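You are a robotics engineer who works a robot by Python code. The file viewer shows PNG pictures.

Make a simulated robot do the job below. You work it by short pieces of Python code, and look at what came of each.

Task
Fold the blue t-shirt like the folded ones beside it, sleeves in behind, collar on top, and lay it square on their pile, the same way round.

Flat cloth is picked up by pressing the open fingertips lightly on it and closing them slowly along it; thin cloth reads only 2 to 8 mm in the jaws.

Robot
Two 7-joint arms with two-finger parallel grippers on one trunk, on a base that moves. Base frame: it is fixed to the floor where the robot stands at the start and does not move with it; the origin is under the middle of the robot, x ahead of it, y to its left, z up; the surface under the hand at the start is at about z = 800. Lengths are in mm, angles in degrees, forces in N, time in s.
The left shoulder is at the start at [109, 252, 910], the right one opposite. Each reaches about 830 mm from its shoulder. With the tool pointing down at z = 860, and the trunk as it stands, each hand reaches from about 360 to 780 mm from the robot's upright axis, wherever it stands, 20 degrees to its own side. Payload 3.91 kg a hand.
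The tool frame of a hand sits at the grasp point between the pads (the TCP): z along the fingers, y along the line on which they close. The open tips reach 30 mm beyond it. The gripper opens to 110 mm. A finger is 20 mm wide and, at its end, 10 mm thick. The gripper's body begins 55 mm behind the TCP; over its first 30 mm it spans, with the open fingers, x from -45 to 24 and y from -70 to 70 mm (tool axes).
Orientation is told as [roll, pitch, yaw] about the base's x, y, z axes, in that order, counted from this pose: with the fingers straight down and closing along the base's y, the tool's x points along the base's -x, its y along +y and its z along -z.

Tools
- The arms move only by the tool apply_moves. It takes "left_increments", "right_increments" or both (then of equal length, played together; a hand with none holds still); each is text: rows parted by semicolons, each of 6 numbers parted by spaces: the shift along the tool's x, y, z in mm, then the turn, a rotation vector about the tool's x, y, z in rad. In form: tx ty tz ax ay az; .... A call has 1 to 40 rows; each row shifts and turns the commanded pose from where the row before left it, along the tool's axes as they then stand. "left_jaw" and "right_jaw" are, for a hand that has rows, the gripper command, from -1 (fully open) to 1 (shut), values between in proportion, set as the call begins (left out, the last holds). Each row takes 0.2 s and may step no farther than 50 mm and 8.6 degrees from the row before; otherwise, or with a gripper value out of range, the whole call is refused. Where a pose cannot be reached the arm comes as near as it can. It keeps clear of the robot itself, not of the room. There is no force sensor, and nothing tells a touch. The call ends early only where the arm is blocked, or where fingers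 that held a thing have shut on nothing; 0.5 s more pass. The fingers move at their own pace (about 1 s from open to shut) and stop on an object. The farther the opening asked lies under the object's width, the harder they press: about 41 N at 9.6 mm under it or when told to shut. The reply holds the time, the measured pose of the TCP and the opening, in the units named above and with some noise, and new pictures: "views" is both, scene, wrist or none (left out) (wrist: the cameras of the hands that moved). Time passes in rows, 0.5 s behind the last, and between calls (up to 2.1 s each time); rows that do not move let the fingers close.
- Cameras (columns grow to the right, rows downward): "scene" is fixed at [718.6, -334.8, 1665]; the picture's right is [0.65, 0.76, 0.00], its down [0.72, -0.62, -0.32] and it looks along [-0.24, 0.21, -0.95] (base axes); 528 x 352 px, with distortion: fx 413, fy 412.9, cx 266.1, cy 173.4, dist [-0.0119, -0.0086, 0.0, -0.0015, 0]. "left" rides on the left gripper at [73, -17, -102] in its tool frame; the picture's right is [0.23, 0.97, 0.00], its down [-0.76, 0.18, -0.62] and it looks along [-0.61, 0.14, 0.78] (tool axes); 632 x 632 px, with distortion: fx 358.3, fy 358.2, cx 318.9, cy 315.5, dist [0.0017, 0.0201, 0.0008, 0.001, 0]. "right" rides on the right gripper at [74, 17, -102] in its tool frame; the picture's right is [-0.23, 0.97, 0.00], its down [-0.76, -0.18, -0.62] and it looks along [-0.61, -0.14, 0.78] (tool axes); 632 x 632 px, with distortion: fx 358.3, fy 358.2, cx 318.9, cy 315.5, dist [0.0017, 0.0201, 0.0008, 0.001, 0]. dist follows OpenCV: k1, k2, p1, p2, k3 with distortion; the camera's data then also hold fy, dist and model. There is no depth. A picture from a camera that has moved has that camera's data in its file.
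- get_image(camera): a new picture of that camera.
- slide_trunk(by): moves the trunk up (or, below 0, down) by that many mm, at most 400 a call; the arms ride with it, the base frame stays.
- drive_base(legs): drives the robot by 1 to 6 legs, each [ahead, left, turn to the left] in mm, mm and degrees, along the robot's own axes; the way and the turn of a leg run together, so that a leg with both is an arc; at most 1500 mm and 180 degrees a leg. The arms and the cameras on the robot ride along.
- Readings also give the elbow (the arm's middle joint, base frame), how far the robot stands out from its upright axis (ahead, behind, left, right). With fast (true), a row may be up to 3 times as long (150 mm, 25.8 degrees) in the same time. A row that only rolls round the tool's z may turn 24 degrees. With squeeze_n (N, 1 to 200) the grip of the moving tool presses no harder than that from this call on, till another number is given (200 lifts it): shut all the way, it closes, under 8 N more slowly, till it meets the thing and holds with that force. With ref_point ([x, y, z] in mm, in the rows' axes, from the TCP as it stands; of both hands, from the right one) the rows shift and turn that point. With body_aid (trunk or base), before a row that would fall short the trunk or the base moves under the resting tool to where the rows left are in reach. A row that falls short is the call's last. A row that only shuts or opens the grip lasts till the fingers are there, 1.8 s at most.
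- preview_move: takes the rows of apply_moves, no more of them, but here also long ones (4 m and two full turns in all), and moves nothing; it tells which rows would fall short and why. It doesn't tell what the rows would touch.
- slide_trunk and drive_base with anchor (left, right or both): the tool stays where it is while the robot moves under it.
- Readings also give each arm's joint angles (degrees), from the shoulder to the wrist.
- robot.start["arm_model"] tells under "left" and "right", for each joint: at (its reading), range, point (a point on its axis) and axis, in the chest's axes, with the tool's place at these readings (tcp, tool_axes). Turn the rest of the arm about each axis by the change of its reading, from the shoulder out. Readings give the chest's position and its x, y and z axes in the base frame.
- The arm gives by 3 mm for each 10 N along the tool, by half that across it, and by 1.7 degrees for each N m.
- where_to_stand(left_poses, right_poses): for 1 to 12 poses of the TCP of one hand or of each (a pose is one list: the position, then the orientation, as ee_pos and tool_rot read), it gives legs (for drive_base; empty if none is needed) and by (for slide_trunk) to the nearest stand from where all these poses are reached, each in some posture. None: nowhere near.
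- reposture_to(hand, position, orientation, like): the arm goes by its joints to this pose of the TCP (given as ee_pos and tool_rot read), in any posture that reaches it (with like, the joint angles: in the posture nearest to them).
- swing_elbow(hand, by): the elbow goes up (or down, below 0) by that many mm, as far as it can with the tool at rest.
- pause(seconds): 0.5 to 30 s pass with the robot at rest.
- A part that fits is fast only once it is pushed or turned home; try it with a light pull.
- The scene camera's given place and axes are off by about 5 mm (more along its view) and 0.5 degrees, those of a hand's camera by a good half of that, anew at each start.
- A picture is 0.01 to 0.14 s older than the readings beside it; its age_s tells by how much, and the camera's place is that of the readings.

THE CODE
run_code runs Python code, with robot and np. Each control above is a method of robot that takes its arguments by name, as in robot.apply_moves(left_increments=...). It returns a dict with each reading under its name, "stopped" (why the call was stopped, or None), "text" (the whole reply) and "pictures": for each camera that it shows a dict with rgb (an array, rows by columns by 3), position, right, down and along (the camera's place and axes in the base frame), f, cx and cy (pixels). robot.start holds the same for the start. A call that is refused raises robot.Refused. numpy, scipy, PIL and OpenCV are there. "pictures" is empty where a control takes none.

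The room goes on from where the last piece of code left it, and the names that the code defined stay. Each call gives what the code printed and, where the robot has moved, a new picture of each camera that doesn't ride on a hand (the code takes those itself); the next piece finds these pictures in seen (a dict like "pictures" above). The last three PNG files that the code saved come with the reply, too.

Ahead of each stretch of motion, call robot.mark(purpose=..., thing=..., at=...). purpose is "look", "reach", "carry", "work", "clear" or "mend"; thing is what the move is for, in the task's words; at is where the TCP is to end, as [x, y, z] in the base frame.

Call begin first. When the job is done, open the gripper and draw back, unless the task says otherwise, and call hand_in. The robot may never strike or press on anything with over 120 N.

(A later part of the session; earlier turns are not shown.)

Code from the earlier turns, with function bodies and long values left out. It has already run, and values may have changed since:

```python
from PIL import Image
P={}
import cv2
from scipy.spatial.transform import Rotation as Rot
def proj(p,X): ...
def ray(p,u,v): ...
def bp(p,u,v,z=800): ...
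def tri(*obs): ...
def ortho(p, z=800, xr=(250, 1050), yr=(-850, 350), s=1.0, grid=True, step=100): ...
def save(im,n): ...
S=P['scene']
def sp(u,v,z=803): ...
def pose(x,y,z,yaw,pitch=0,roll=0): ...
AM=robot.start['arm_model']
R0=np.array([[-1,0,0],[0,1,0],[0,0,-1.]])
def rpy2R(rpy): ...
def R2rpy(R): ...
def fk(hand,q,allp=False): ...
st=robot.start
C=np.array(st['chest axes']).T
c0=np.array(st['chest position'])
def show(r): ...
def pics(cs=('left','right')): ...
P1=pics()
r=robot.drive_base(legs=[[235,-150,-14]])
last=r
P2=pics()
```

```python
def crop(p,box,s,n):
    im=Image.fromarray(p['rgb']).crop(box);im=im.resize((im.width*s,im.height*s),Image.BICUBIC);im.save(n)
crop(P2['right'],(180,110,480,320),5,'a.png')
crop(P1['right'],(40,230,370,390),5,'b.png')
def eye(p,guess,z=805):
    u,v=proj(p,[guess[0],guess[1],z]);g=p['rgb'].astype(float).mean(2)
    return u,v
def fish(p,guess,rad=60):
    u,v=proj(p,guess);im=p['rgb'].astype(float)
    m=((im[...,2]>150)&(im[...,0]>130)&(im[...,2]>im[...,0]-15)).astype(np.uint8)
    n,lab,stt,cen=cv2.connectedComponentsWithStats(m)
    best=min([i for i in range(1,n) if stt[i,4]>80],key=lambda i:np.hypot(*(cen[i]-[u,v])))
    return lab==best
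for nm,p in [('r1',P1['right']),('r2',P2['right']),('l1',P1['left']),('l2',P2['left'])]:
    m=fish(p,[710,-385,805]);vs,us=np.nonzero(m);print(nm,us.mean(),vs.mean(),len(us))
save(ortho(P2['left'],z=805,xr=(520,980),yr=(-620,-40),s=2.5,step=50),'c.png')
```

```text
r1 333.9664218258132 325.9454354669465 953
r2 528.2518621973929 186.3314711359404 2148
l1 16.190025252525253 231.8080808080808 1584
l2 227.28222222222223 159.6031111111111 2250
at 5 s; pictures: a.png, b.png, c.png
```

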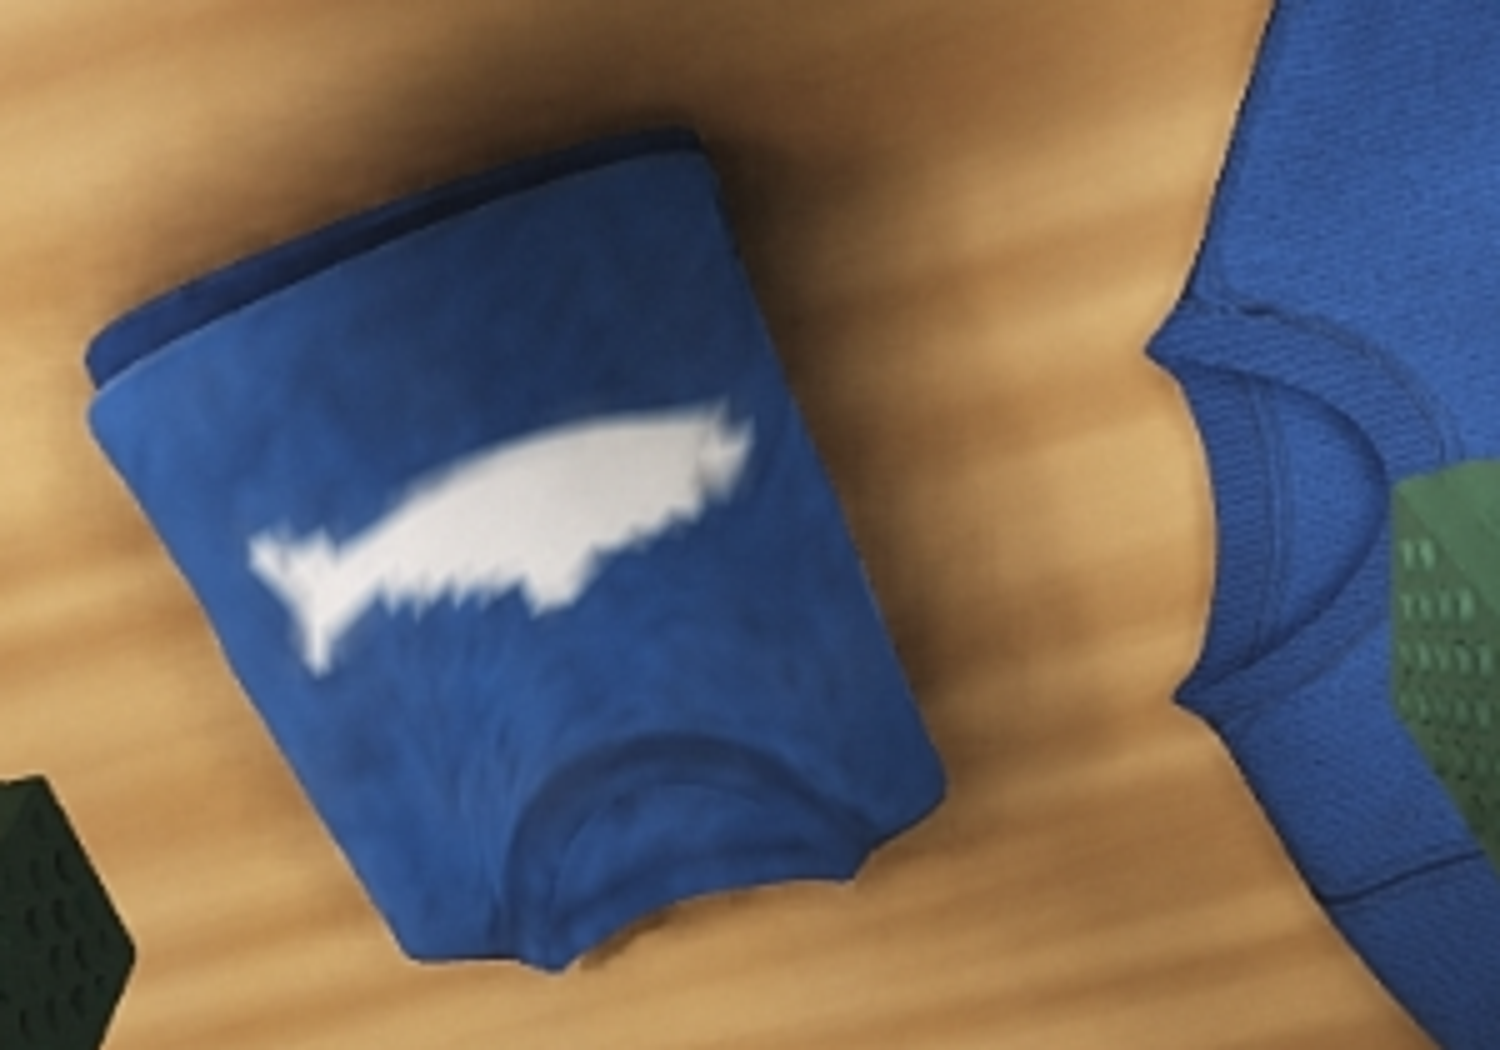

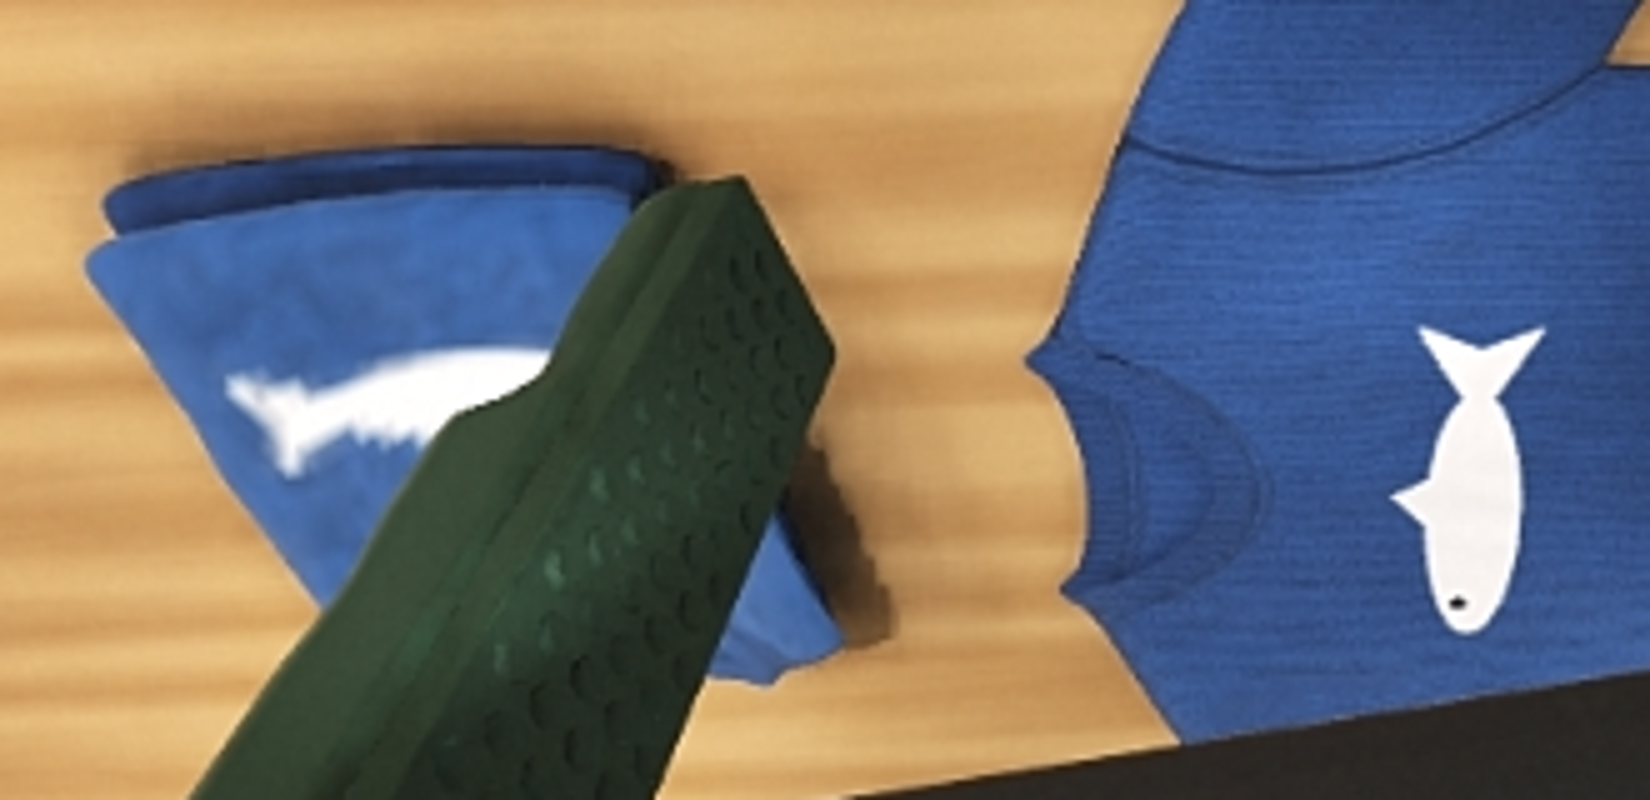

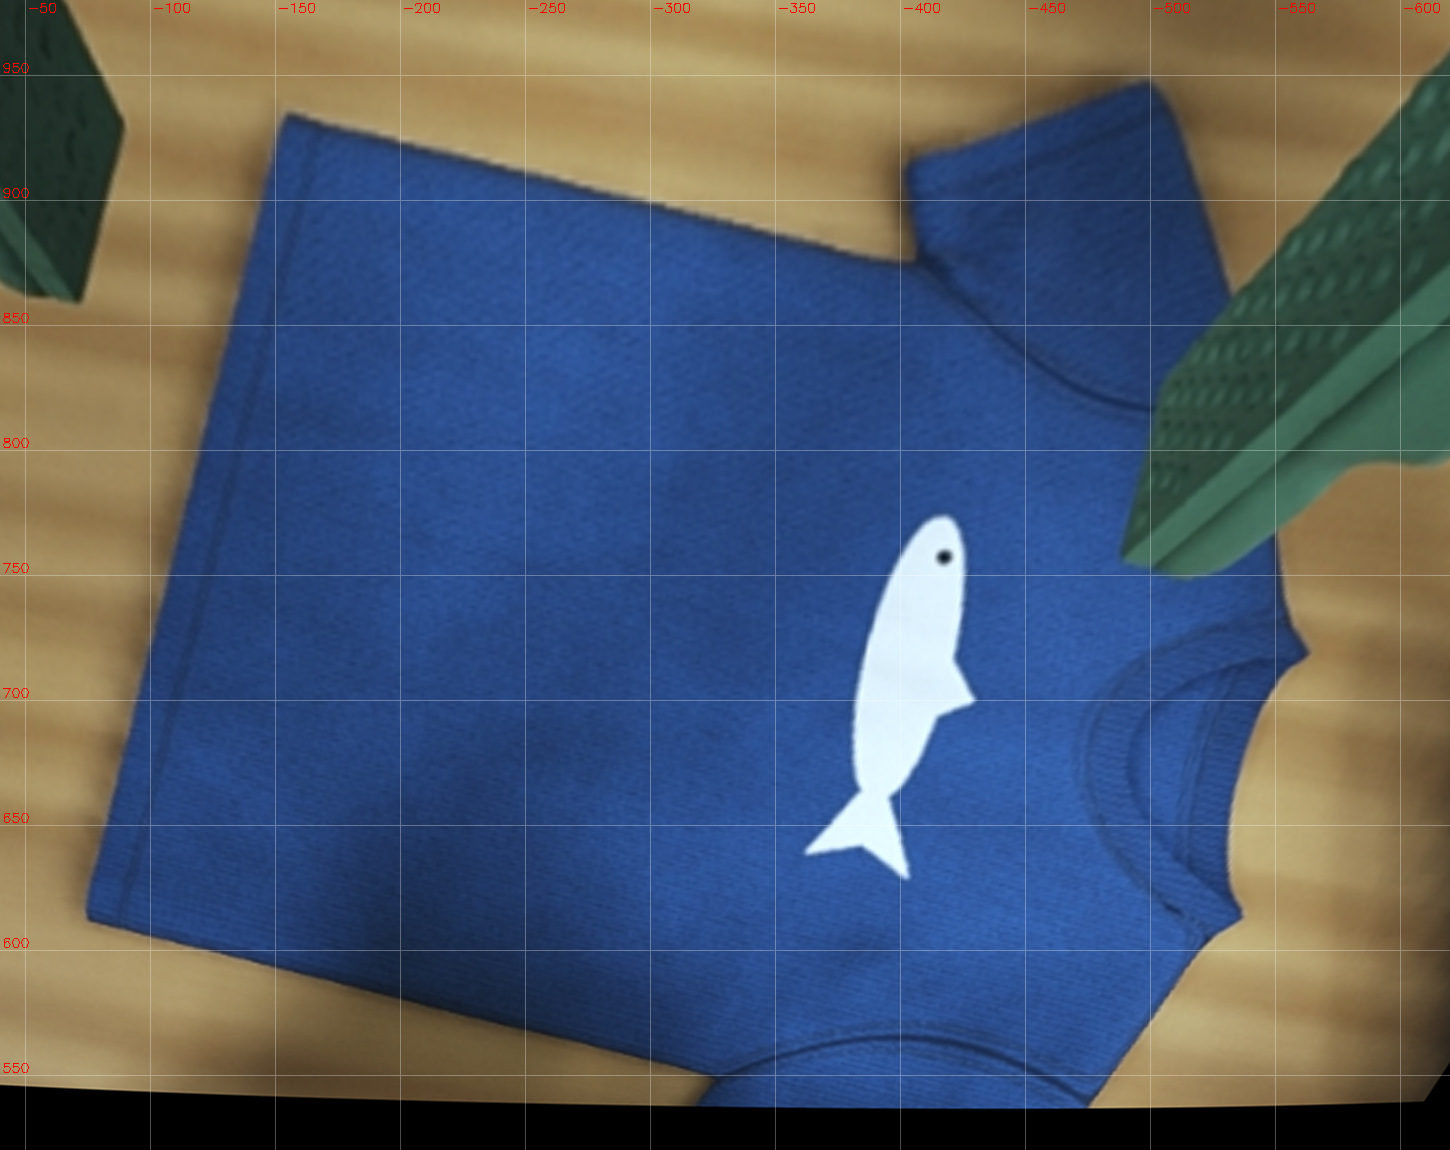

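```python
A=lambda u,v:(P2['right'],180+(u+.5)/5-.5,110+(v+.5)/5-.5)
B=lambda u,v:(P1['right'],40+(u+.5)/5-.5,230+(v+.5)/5-.5)
print('pile tail1',tri(A(252,545),B(228,380)))
print('pile tail2',tri(A(320,673),B(292,477)))
print('pile NR top',tri(A(90,410),B(86,262)))
print('pile NR low',tri(A(86,355),B(104,203)))
print('pile FL',tri(A(945,795),B(845,645)))
print('pile neckL',tri(A(852,882),B(770,685)))
print('neck N',tri(A(1145,350),B(1025,360)))
print('neck F',tri(A(1172,698),B(1060,592)))
print('sh F',tri(A(1335,903),(P2['left'],*proj(P2['left'],[815,-540,805]))))
for z in (825,830,835):
    print(z,[bp(*A(u,v),z)[:2].round(0) for u,v in [(90,410),(705,155),(945,795),(410,958),(852,882),(555,970)]])
```

```text
pile tail1 (array([ 544.5, -756.2,  840.5]), [0.1, 0.1])
pile tail2 (array([ 585.1, -761.8,  839.6]), [0.5, 0.5])
pile NR top (array([ 496.9, -772.9,  837. ]), [0.5, 0.5])
pile NR low (array([ 488.7, -774.4,  815.6]), [0.7, 0.7])
pile FL (array([ 706.2, -620.2,  833.8]), [0.4, 0.4])
pile neckL (array([ 724.3, -658.9,  829.7]), [0.3, 0.3])
neck N (array([ 618.9, -523.6,  802.8]), [0.4, 0.4])
neck F (array([ 724.6, -548.6,  803.8]), [0.9, 0.9])
sh F (array([ 801.5, -525.8,  830.8]), [0.7, 0.7])
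825 [array([ 499., -779.]), array([ 516., -606.]), array([ 711., -622.]), array([ 690., -801.]), array([ 728., -660.]), array([ 716., -761.])]
830 [array([ 498., -776.]), array([ 515., -606.]), array([ 708., -621.]), array([ 687., -798.]), array([ 724., -659.]), array([ 712., -759.])]
835 [array([ 497., -774.]), array([ 514., -605.]), array([ 705., -620.]), array([ 684., -796.]), array([ 721., -658.]), array([ 709., -757.])]
at 5 s; pictures: none, as the robot has not moved
```

```python
from scipy.spatial.transform import Slerp
H0=np.array([777.,-95.]);ang=np.radians(-14.2)
bv=np.array([np.cos(ang),np.sin(ang)]);av=np.array([np.sin(ang),-np.cos(ang)])
def W(a,b,z): return np.array([*(H0+a*av+b*bv),z])
def toS(p): d=np.asarray(p)[:2]-H0;return np.array([d@av,d@bv]).round(1)
b3=np.array([*bv,0]);a3=np.array([*av,0]);z3=np.array([0,0,1.])
def Ry(yaw): return rpy2R([0,0,yaw])
def rot(ax,deg): return Rot.from_rotvec(np.asarray(ax,float)*np.radians(deg)).as_matrix()
cmd={}
def meas(r,h): return np.array(r[h+'_ee_pos'],float),rpy2R(r[h+'_tool_rot'])
def sync(r,hs=('left','right')):
    for h in hs: cmd[h]=meas(r,h)
sync(last)
def seg(p0,p1,n,ease=False):
    s=Slerp([0,1],Rot.from_matrix([p0[1],p1[1]]));out=[]
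    for i in range(1,n+1):
        t=i/n
        if ease: t=0.5*t+0.5*(3*t*t-2*t**3)
        out.append((p0[0]+(p1[0]-p0[0])*t,s(t).as_matrix()))
    return out
def rows(start,path):
    p,R=start;o=[]
    for q,Q in path:
        d=R.T@(q-p);w=Rot.from_matrix(R.T@Q).as_rotvec()
        o.append(' '.join('%.3f'%x for x in d)+' '+' '.join('%.5f'%x for x in w));p,R=q,Q
    return '; '.join(o)
def prev(L=None,R=None,**kw):
    if L: kw['left_increments']=rows(cmd['left'],L)
    if R: kw['right_increments']=rows(cmd['right'],R)
    r=robot.preview_move(**kw);print(r['text']);return r
def jaw(w): return float(np.clip(1-2*w/110,-1,1))
def go(L=None,R=None,lw=None,rw=None,quiet=False,**kw):
    global last
    if L: kw['left_increments']=rows(cmd['left'],L)
    if R: kw['right_increments']=rows(cmd['right'],R)
    if lw is not None: kw['left_jaw']=jaw(lw)
    if rw is not None: kw['right_jaw']=jaw(rw)
    r=robot.apply_moves(**kw);last=r
    if L: cmd['left']=L[-1]
    if R: cmd['right']=R[-1]
    if r['stopped']: print('STOPPED',r['stopped'],r['text'])
    for h in('left','right'):
        p,Q=meas(r,h)
        if not quiet: print(h,p,'err',(p-cmd[h][0]).round(1),'rot',r[h+'_tool_rot'],'w',r[h+'_width'],'q',r[h+'_joint angles'],'elb',r[h+'_elbow'])
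    return r
RL=Ry(-104.2);RR=Ry(75.8)
Lp=seg(cmd['left'],(W(22,-87,900),RL),14,True);Rp=seg(cmd['right'],(W(405,-87,900),RR),14,True)
r=prev(Lp+[(W(22,-87,860),RL),(W(22,-87,830),RL)],Rp+[(W(405,-87,860),RR),(W(405,-87,830),RR)]);print(r.keys())
```

```text
every row is in reach
dict_keys(['stopped', 'text', 'every row is in reach', 'pictures'])
at 5 s; pictures: scene
```

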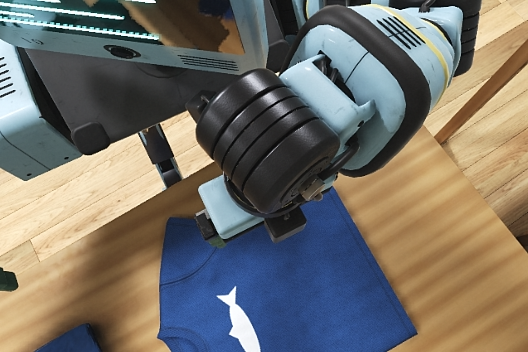

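```python
robot.mark(purpose='reach',thing='blue t-shirt',at=W(405,-87,830).round().tolist())
r=go(Lp,Rp,lw=52,rw=52,views='wrist')
P3=r['pictures']
def mk(p,pts,col=(255,0,0)):
    im=p['rgb'].copy()
    for X in pts:
        u,v=proj(p,X)
        if 0<u<700 and 0<v<700: cv2.drawMarker(im,(int(round(u)),int(round(v))),col,cv2.MARKER_CROSS,10,1)
    return im
save(np.hstack([mk(P3['left'],[W(22,-87,803),W(0,-169,803),W(0,0,803),W(0,169,803)]),mk(P3['right'],[W(405,-87,803),W(458,-52,803),W(458,56,803),W(417,-142,803)])]),'a.png')
print(r['chest position'])
```

```text
left [687.9 -95.2 899.6] err [ 0.6 -0.2 -0.4] rot [0.0, 0.0, -104.3] w 52.1 q [128.0, 48.7, -88.4, 121.4, 95.6, -92.8, -17.4] elb [642.1, 210.1, 1071.1]
right [ 594.3 -467.   899.7] err [ 1.  -0.7 -0.3] rot [0.0, 0.2, 75.5] w 52.5 q [-21.9, 140.0, 55.8, 121.2, 108.5, -69.1, -19.8] elb [407.9, -689.9, 1191.1]
[274.9, -196.0, 1060.2]
at 8 s; pictures: scene, a.png
```

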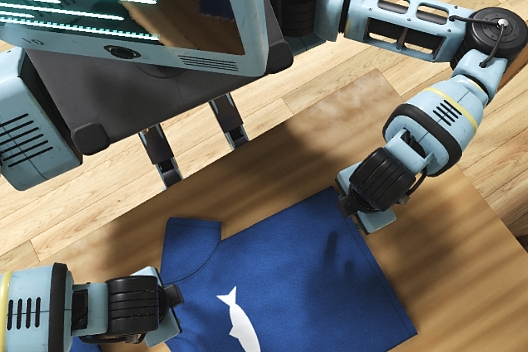

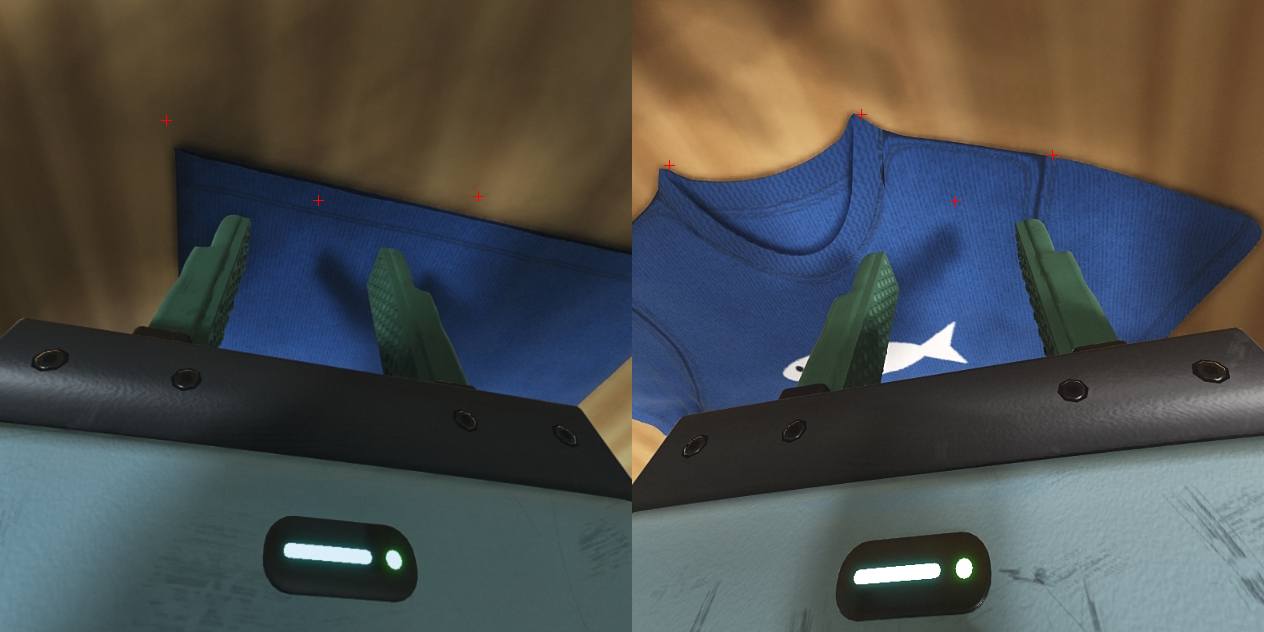

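```python
def orthoS(p,z=803,ar=(-60,520),br=(-300,300),s=2.0,step=50):
    As=np.arange(ar[0],ar[1],1/s);Bs=np.arange(br[1],br[0],-1/s)
    Aa,Bb=np.meshgrid(As,Bs)
    X=np.stack([H0[0]+Aa*av[0]+Bb*bv[0],H0[1]+Aa*av[1]+Bb*bv[1],np.full_like(Aa,z)],-1)
    uv=proj(p,X).astype(np.float32)
    im=np.ascontiguousarray(cv2.remap(p['rgb'],uv[...,0],uv[...,1],cv2.INTER_CUBIC));ov=im.copy()
    for a in range(int(np.ceil(ar[0]/step)*step),int(ar[1]),step):
        c=int((a-ar[0])*s);cv2.line(ov,(c,0),(c,im.shape[0]),(255,255,255),1)
        for t in(im,ov): cv2.putText(t,str(a),(c+2,12),0,0.45,(255,0,0),1)
    for b in range(int(np.ceil(br[0]/step)*step),int(br[1]),step):
        c=int((br[1]-b)*s);cv2.line(ov,(0,c),(im.shape[1],c),(255,255,255),1)
        for t in(im,ov): cv2.putText(t,str(b),(2,c-3),0,0.45,(255,0,0),1)
    return cv2.addWeighted(im,0.75,ov,0.25,0)
def br_(im,g=0.75): return (255*(im/255.)**g).astype(np.uint8)
print(toS(bp(P3['left'],176,148,803)),toS(bp(P3['left'],630,249,803)))
print([toS(bp(P3['right'],u-632,v,803)) for u,v in[(853,113),(660,169),(1048,155),(1261,222)]])
save(np.hstack([br_(orthoS(P3['left'],ar=(-30,170),br=(-280,120),s=2.5)),orthoS(P3['right'],ar=(280,480),br=(-280,120),s=2.5)]),'a.png')
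crop(P3['right'],(0,80,460,320),3,'b.png')
Image.fromarray(br_(P3['left']['rgb'],0.6)).crop((150,120,500,280)).resize((1400,640),Image.BICUBIC).save('c.png')
```

```text
[  12.2 -164.3] [  9.5 105.4]
[array([459.2, -48.3]), array([457.4,  62.1]), array([ 417.6, -140. ]), array([ 351.1, -257. ])]
at 8 s; pictures: a.png, b.png, c.png
```

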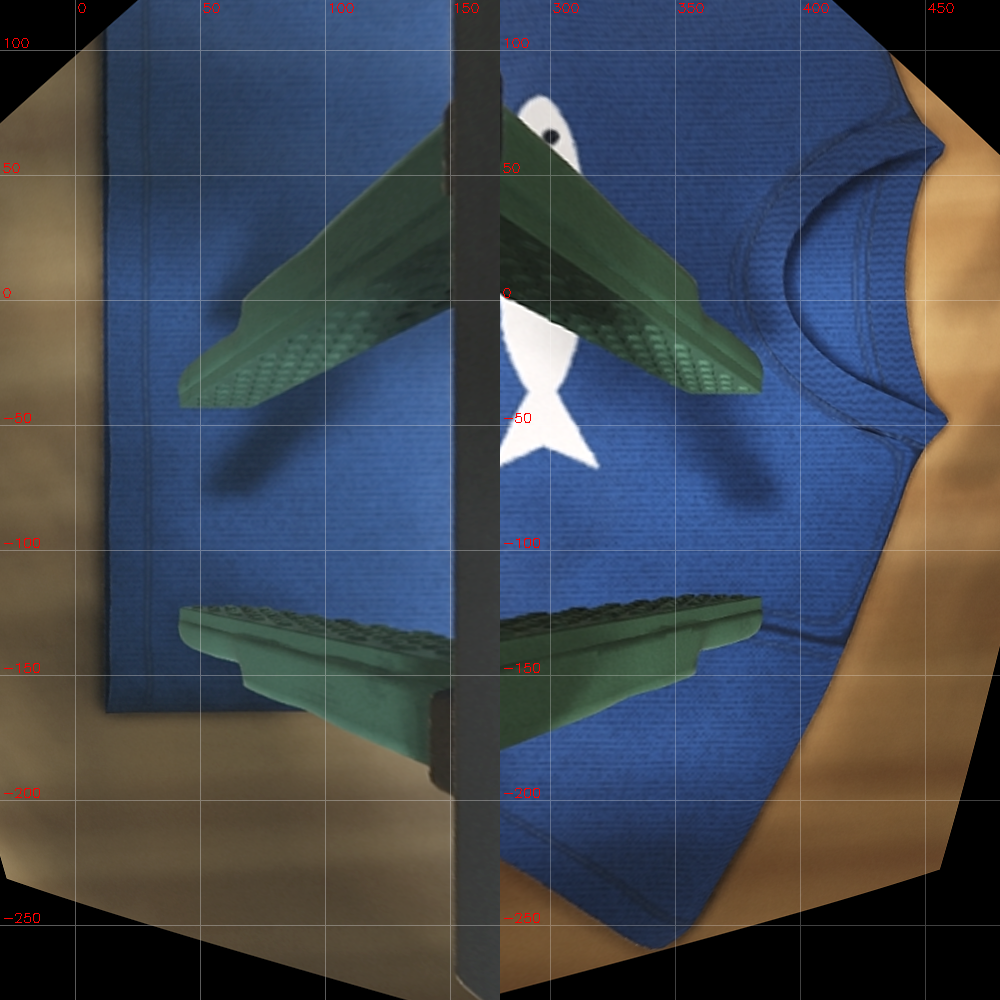

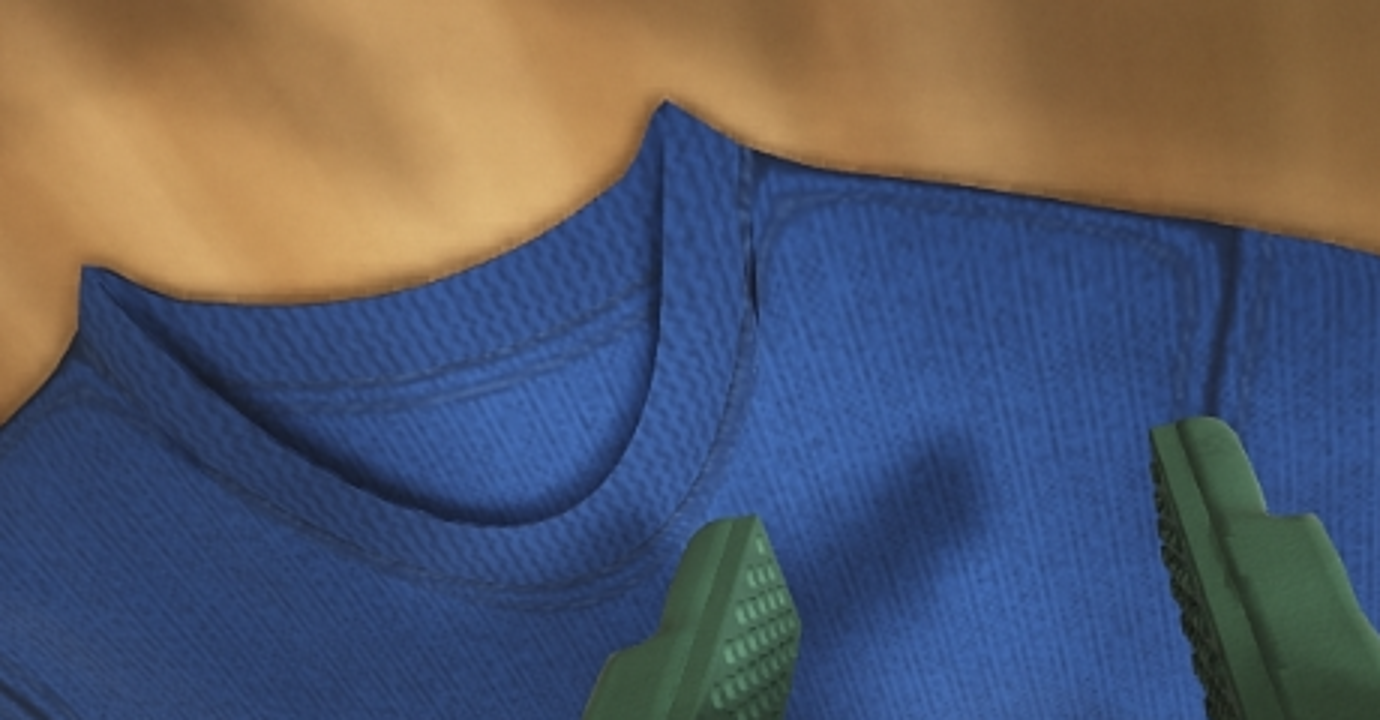

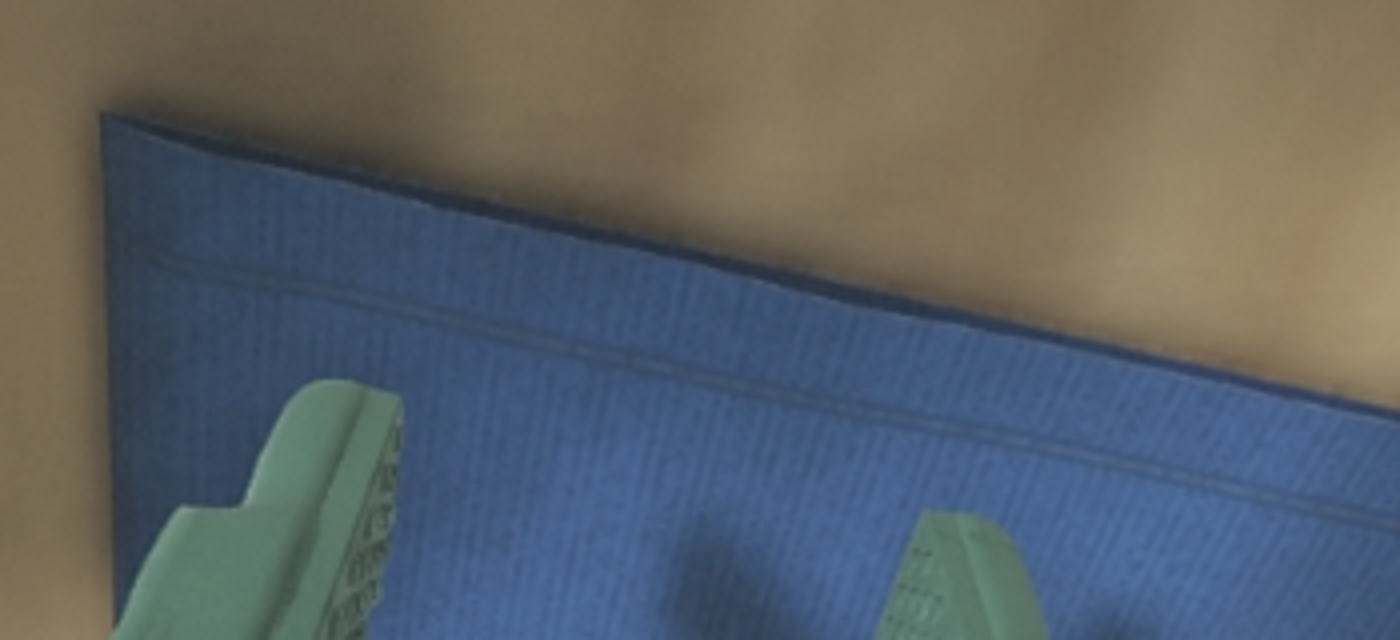

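```python
gL=(32,-84.5);gR=(410,-80.5)
def PL(a,b,z,R=None): return (W(a,b,z),RL if R is None else R)
def PR(a,b,z,R=None): return (W(a,b,z),RR if R is None else R)
r=go([PL(28,-85.5,875),PL(*gL,852),PL(*gL,839),PL(*gL,833),PL(*gL,830)],[PR(408,-83,875),PR(*gR,852),PR(*gR,839),PR(*gR,833),PR(*gR,830)],views='wrist')
def both(r,n='a.png',g=0.7,box=(0,0,632,420),s=1.25):
    ims=[]
    for h in('left','right'):
        if h in r['pictures']:
            im=r['pictures'][h]['rgb'];im=br_(im,g) if h=='left' else im
            im=Image.fromarray(im).crop(box);ims.append(np.array(im.resize((int(im.width*s),int(im.height*s)),Image.BICUBIC)))
    save(np.hstack(ims),n)
both(r,box=(130,130,510,400),s=2)
```

```text
left [ 687.6 -105.6  836.1] err [ 0.4 -0.3  6.1] rot [0.5, 0.0, -104.1] w 52.1 q [121.2, 46.8, -92.3, 120.9, 86.7, -87.4, -16.0] elb [646.8, 199.9, 1040.0]
right [ 598.5 -473.6  836.4] err [ 0.1 -0.9  6.4] rot [-0.5, 0.1, 75.9] w 52.1 q [-31.3, 139.6, 54.6, 120.5, 98.2, -65.2, -17.5] elb [425.8, -696.0, 1150.2]
at 9 s; pictures: scene, a.png
```

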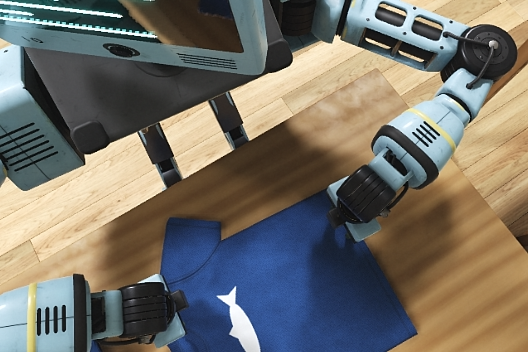

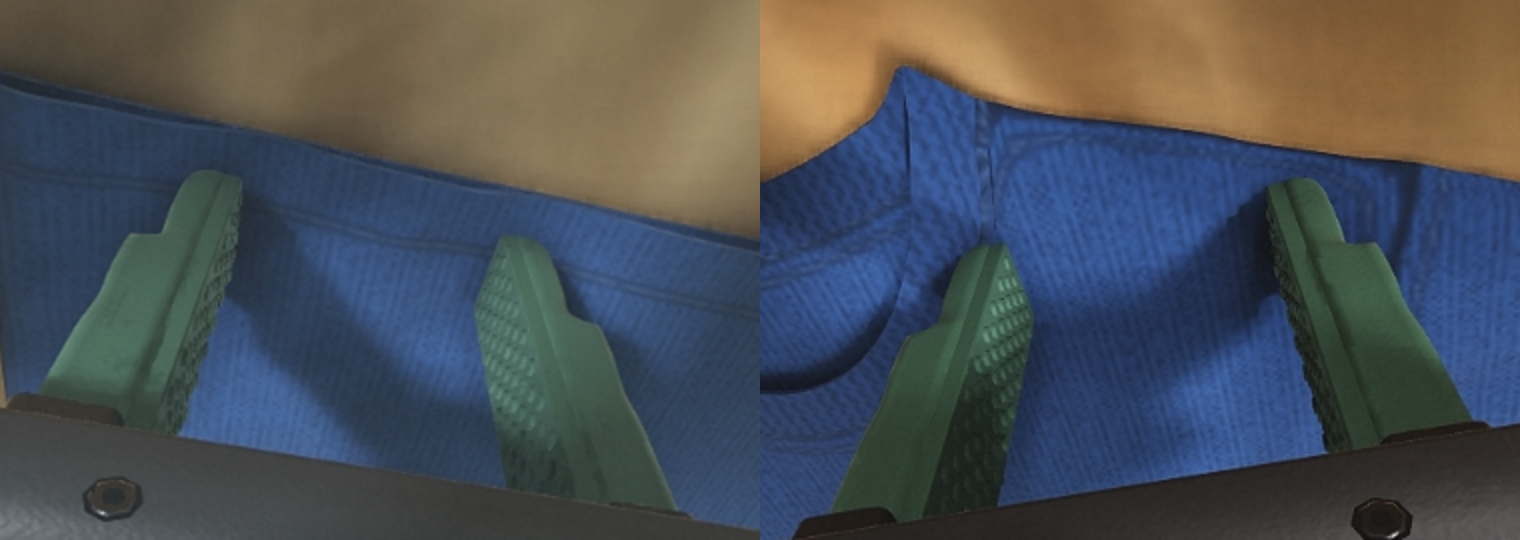

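```python
robot.mark(purpose='work',thing='blue t-shirt',at=W(*gR,836).round().tolist())
r=go([PL(*gL,832.5)],[PR(*gR,832.5)],lw=42,rw=42,views='wrist')
both(r,'a.png',box=(130,130,510,400),s=2)
if r['left_ee_pos'][2]<837.3 and r['right_ee_pos'][2]<837.5:
    r=go([cmd['left']],[cmd['right']],lw=30,rw=30,views='wrist')
    both(r,'b.png',box=(130,130,510,400),s=2)
```

```text
left [ 688.  -106.1  836.2] err [ 0.8 -0.8  3.7] rot [0.5, 0.1, -104.1] w 42.6 q [121.3, 46.7, -92.3, 120.9, 86.7, -87.6, -15.8] elb [648.1, 198.9, 1040.0]
right [ 599.2 -473.3  836.3] err [ 0.8 -0.6  3.8] rot [-0.4, -0.1, 75.8] w 39.9 q [-31.2, 139.6, 54.6, 120.5, 98.4, -65.1, -17.6] elb [424.9, -696.0, 1149.9]
left [ 688.3 -106.3  836.2] err [ 1.1 -1.   3.7] rot [0.3, 0.0, -104.0] w 30.0 q [121.2, 46.8, -92.2, 120.8, 86.9, -87.6, -15.9] elb [647.9, 199.7, 1040.0]
right [ 599.1 -473.4  836.3] err [ 0.7 -0.7  3.8] rot [-0.4, -0.1, 75.7] w 30.0 q [-31.2, 139.6, 54.6, 120.5, 98.4, -65.0, -17.4] elb [425.1, -695.9, 1151.1]
at 11 s; pictures: scene, a.png, b.png
```

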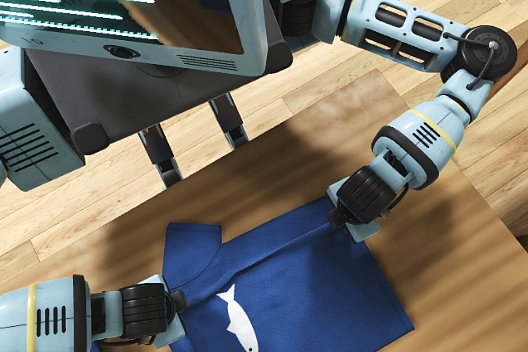

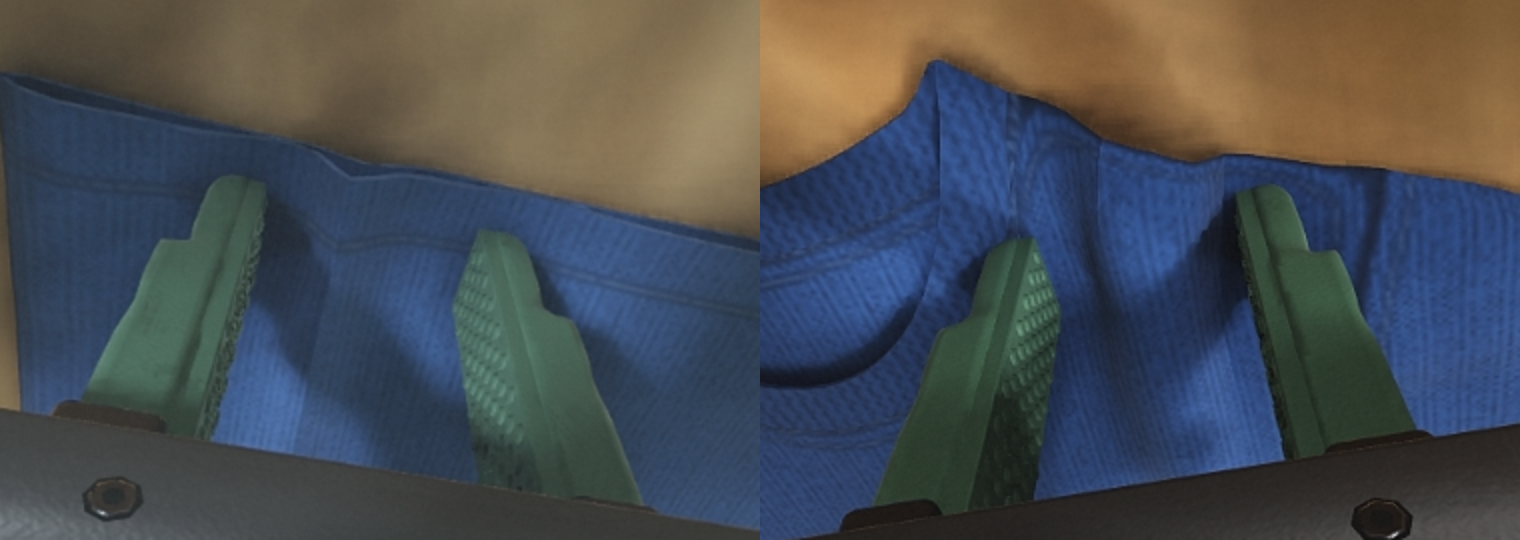

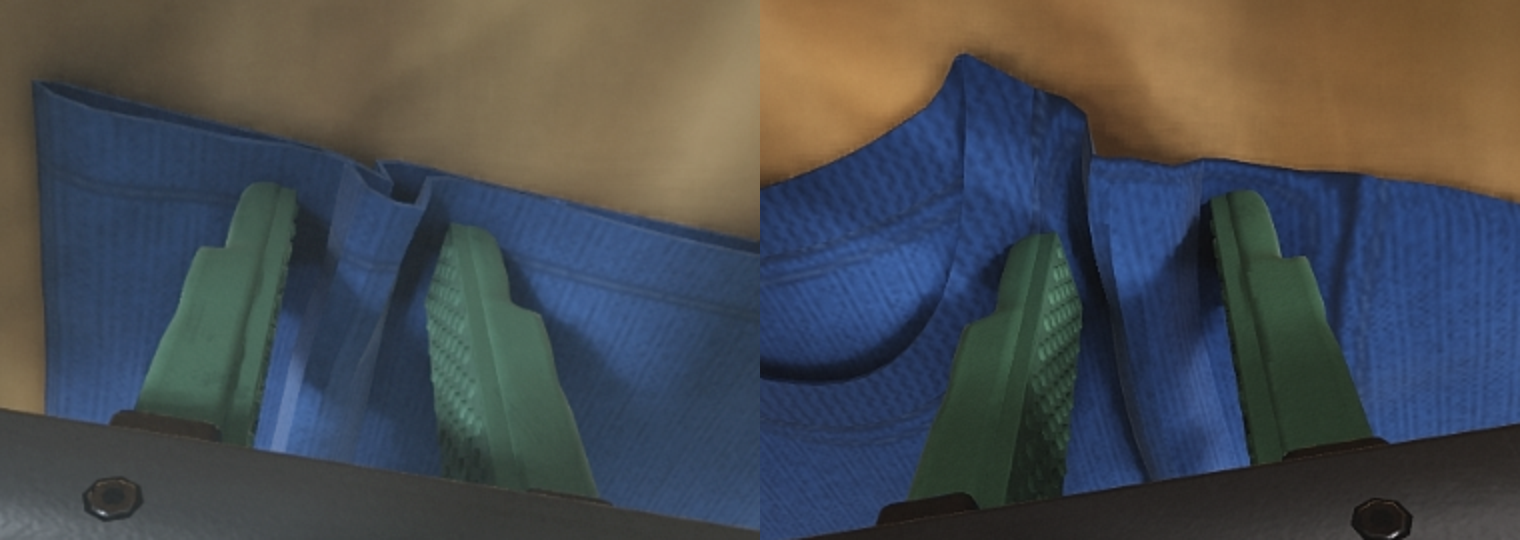

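```python
r=go([cmd['left']],[cmd['right']],lw=17,rw=17,quiet=True)
r=go([cmd['left']],[cmd['right']],lw=0,rw=0,views='wrist')
both(r,'a.png',box=(130,130,510,400),s=2)
def pathLR(pts,gL,gR,da=0):
    return [PL(gL[0]-da*min(1,(i+1)/3)/2,gL[1]+db,836+h) for i,(db,h) in enumerate(pts)],[PR(gR[0]+da*min(1,(i+1)/3)/2,gR[1]+db,836+h) for i,(db,h) in enumerate(pts)]
up=[(2,8),(10,25),(25,48),(45,72),(68,96),(92,118),(116,138),(138,155),(155,167),(165,172)]
Lp,Rp=pathLR(up,gL,gR,2);prev(Lp,Rp)
```

```text
left [ 687.7 -106.4  836.4] err [ 0.5 -1.1  3.9] rot [0.4, -0.2, -104.3] w 3.3 q [121.1, 46.9, -92.0, 120.9, 86.8, -87.4, -16.2] elb [647.1, 200.1, 1040.0]
right [ 598.8 -473.5  836.5] err [ 0.4 -0.8  4. ] rot [-0.4, -0.4, 75.7] w 4.0 q [-31.1, 139.4, 54.6, 120.6, 98.5, -64.8, -17.6] elb [424.0, -696.8, 1150.9]
right hand would fall short: row 8, 9, 10 (row 8: joint 2 at its end (1 is at the shoulder); short by 5.0 mm and 0.0 degrees; another posture of the arm reaches the last pose; with body_aid the robot looks for a place from which the rows are in reach)
at 14 s; pictures: scene, a.png
```

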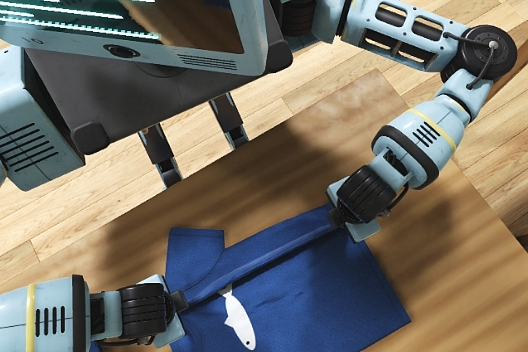

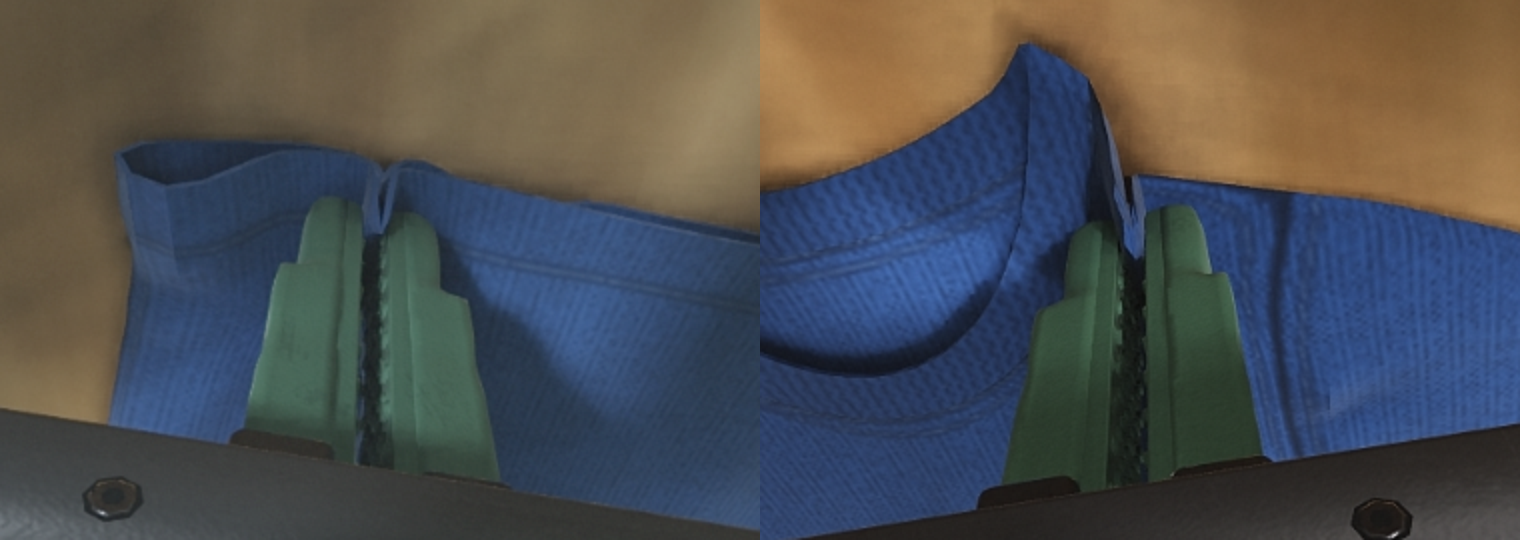

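```python
def tipPose(a,b,h,R0_,tilt):
    # fingertip point at (a,b), h over the touch height; tilt>0: fingers point toward +b
    Q=rot(np.cross(-z3,b3),tilt)@R0_
    return (W(a,b,806+h)-30*Q[:,2],Q)
print(tipPose(0,0,0,RL,20)[1][:,2]@b3)
def pathT(pts,gL,gR,da=0):
    return [tipPose(gL[0]-da/2,gL[1]+db,h,RL,t) for db,h,t in pts],[tipPose(gR[0]+da/2,gR[1]+db,h,RR,t) for db,h,t in pts]
up=[(2,8,0),(10,25,2),(25,48,4),(45,72,7),(68,96,10),(92,118,13),(116,138,16),(138,155,18),(155,167,20),(165,172,20)]
Lp,Rp=pathT(up,gL,gR,2);prev(Lp,Rp)
```

```text
0.3420201433256686
every row is in reach
at 14 s; pictures: scene
```

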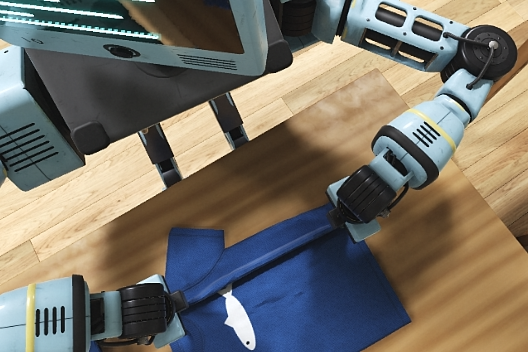

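```python
up=[(1,6,0),(7,20,2),(18,38,4),(33,58,6),(50,78,8),(68,98,10),(87,118,13),(106,136,16),(124,152,18),(139,163,20),(148,169,20),(152,171,20)]
Lp,Rp=pathT(up,gL,gR,2)
robot.mark(purpose='work',thing='blue t-shirt',at=Rp[-1][0].round().tolist())
r=go(Lp,Rp,views='both')
both(r,'a.png')
def sc(r=None,n='s.png',box=(100,100,528,352),s=3):
    p=r['pictures']['scene'] if r and 'scene' in r['pictures'] else robot.get_image(camera='scene')['pictures']['scene']
    crop(p,box,s,n);return p
sc(r);
```

```text
left [ 825.  -140.1 1005.2] err [ 0.1 -1.   0. ] rot [20.3, 0.1, -104.4] w 3.3 q [136.6, 38.8, -85.1, 98.8, 84.9, -91.3, -30.8] elb [657.9, 158.9, 1116.2]
right [ 735.7 -509.1 1004.9] err [ 0.2 -0.6 -0.3] rot [-20.0, 0.0, 75.8] w 3.6 q [-20.0, 144.6, 62.4, 98.2, 101.7, -71.1, -32.3] elb [420.0, -668.0, 1210.1]
at 16 s; pictures: scene, a.png, s.png
```

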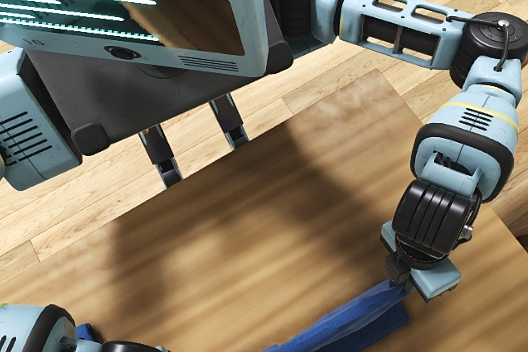

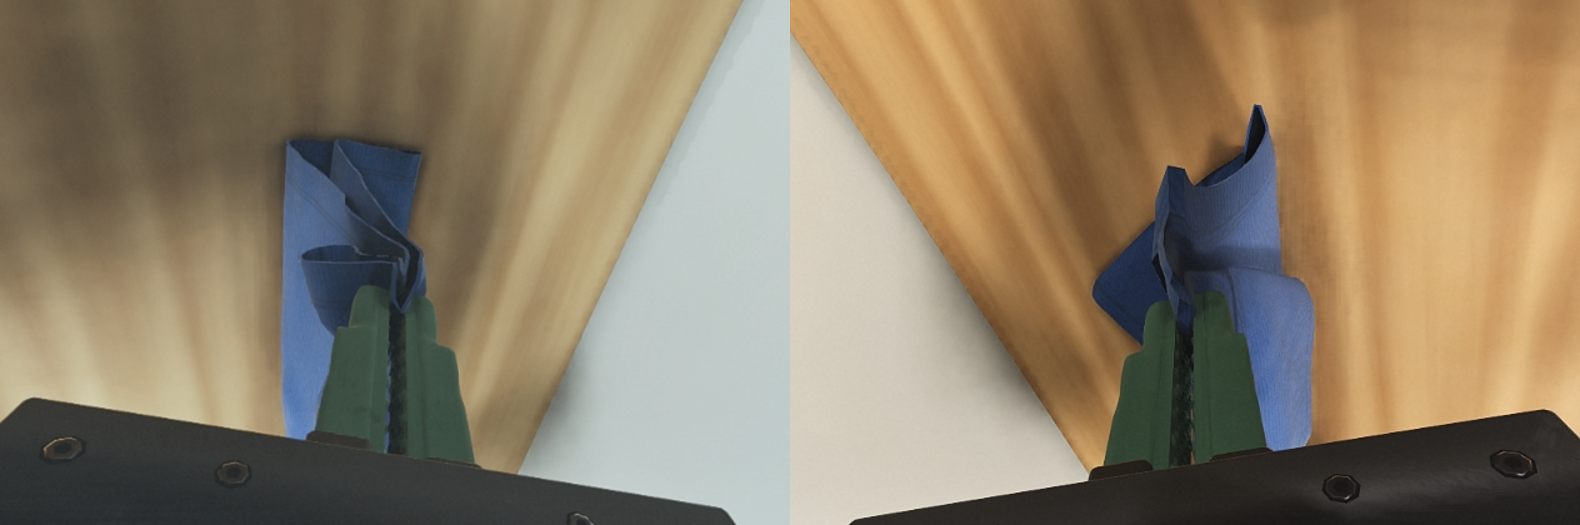

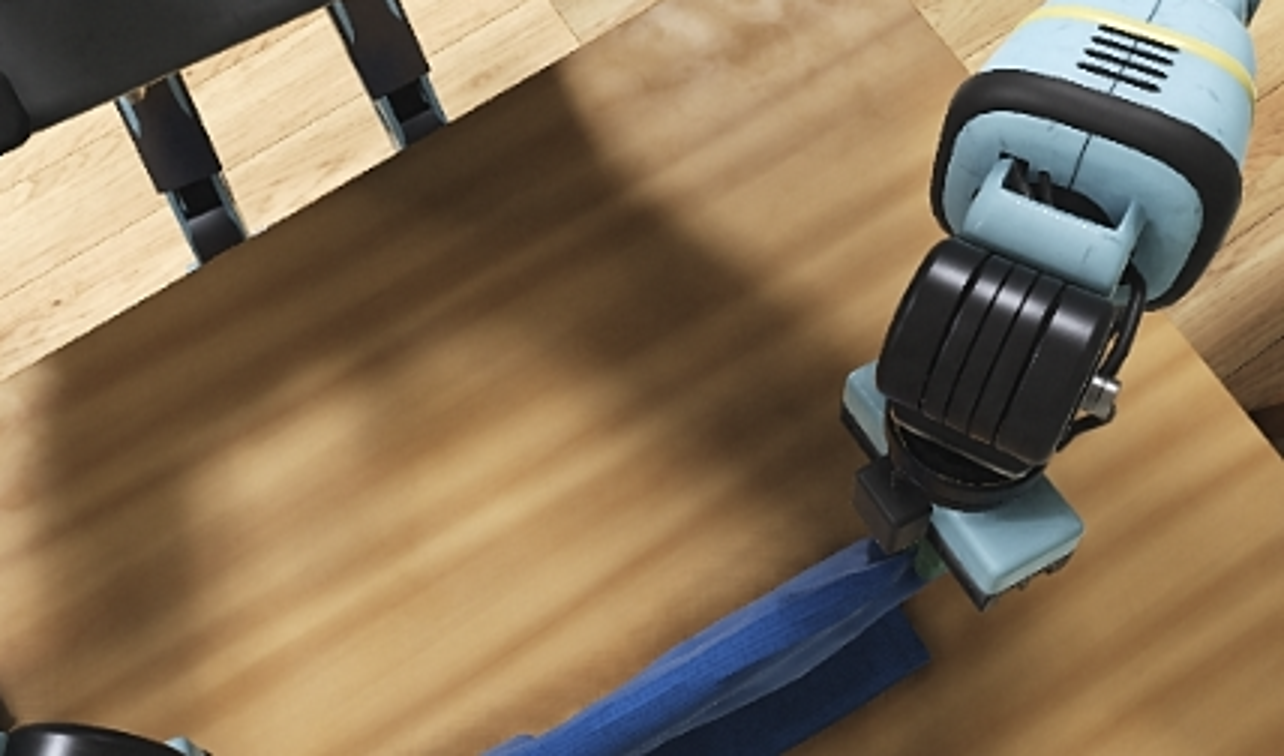

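```python
P4=r['pictures']
crop(P4['right'],(220,60,460,380),4,'b.png')
Image.fromarray(br_(P4['left']['rgb'],0.6)).crop((180,80,420,380)).resize((960,1200),Image.BICUBIC).save('c.png')
def on_a(p,u,v,a):
    o,d=ray(p,u,v);t=((W(a,0,0)-o)@a3)/(d@a3);X=o+t*d;return toS(X),round(X[2]-803)
for u,v in [(1305,285),(1312,380),(1308,440)]:
    print([on_a(P4['right'],(u-790)/1.25,v/1.25,a) for a in (350,300,255)])
print(toS(bp(P4['left'],286/1.25,143/1.25,810)),toS(bp(P4['left'],420/1.25,152/1.25,805)))
print([on_a(P4['left'],301/1.25,257/1.25,a) for a in (12,22)])
```

```text
[(array([350. ,  60.3]), 30), (array([300. ,  78.5]), -67), (array([255. ,  94.8]), -155)]
[(array([350. ,  42.6]), 125), (array([300. ,  54.2]), 63), (array([255. ,  64.7]), 7)]
[(array([350. ,  38.7]), 164), (array([300. ,  48.9]), 116), (array([255. ,  58.1]), 73)]
[18.3 57.4] [ 11.3 141.6]
[(array([12. , 34.1]), 171), (array([22. , 39.3]), 149)]
at 16 s; pictures: b.png, c.png
```

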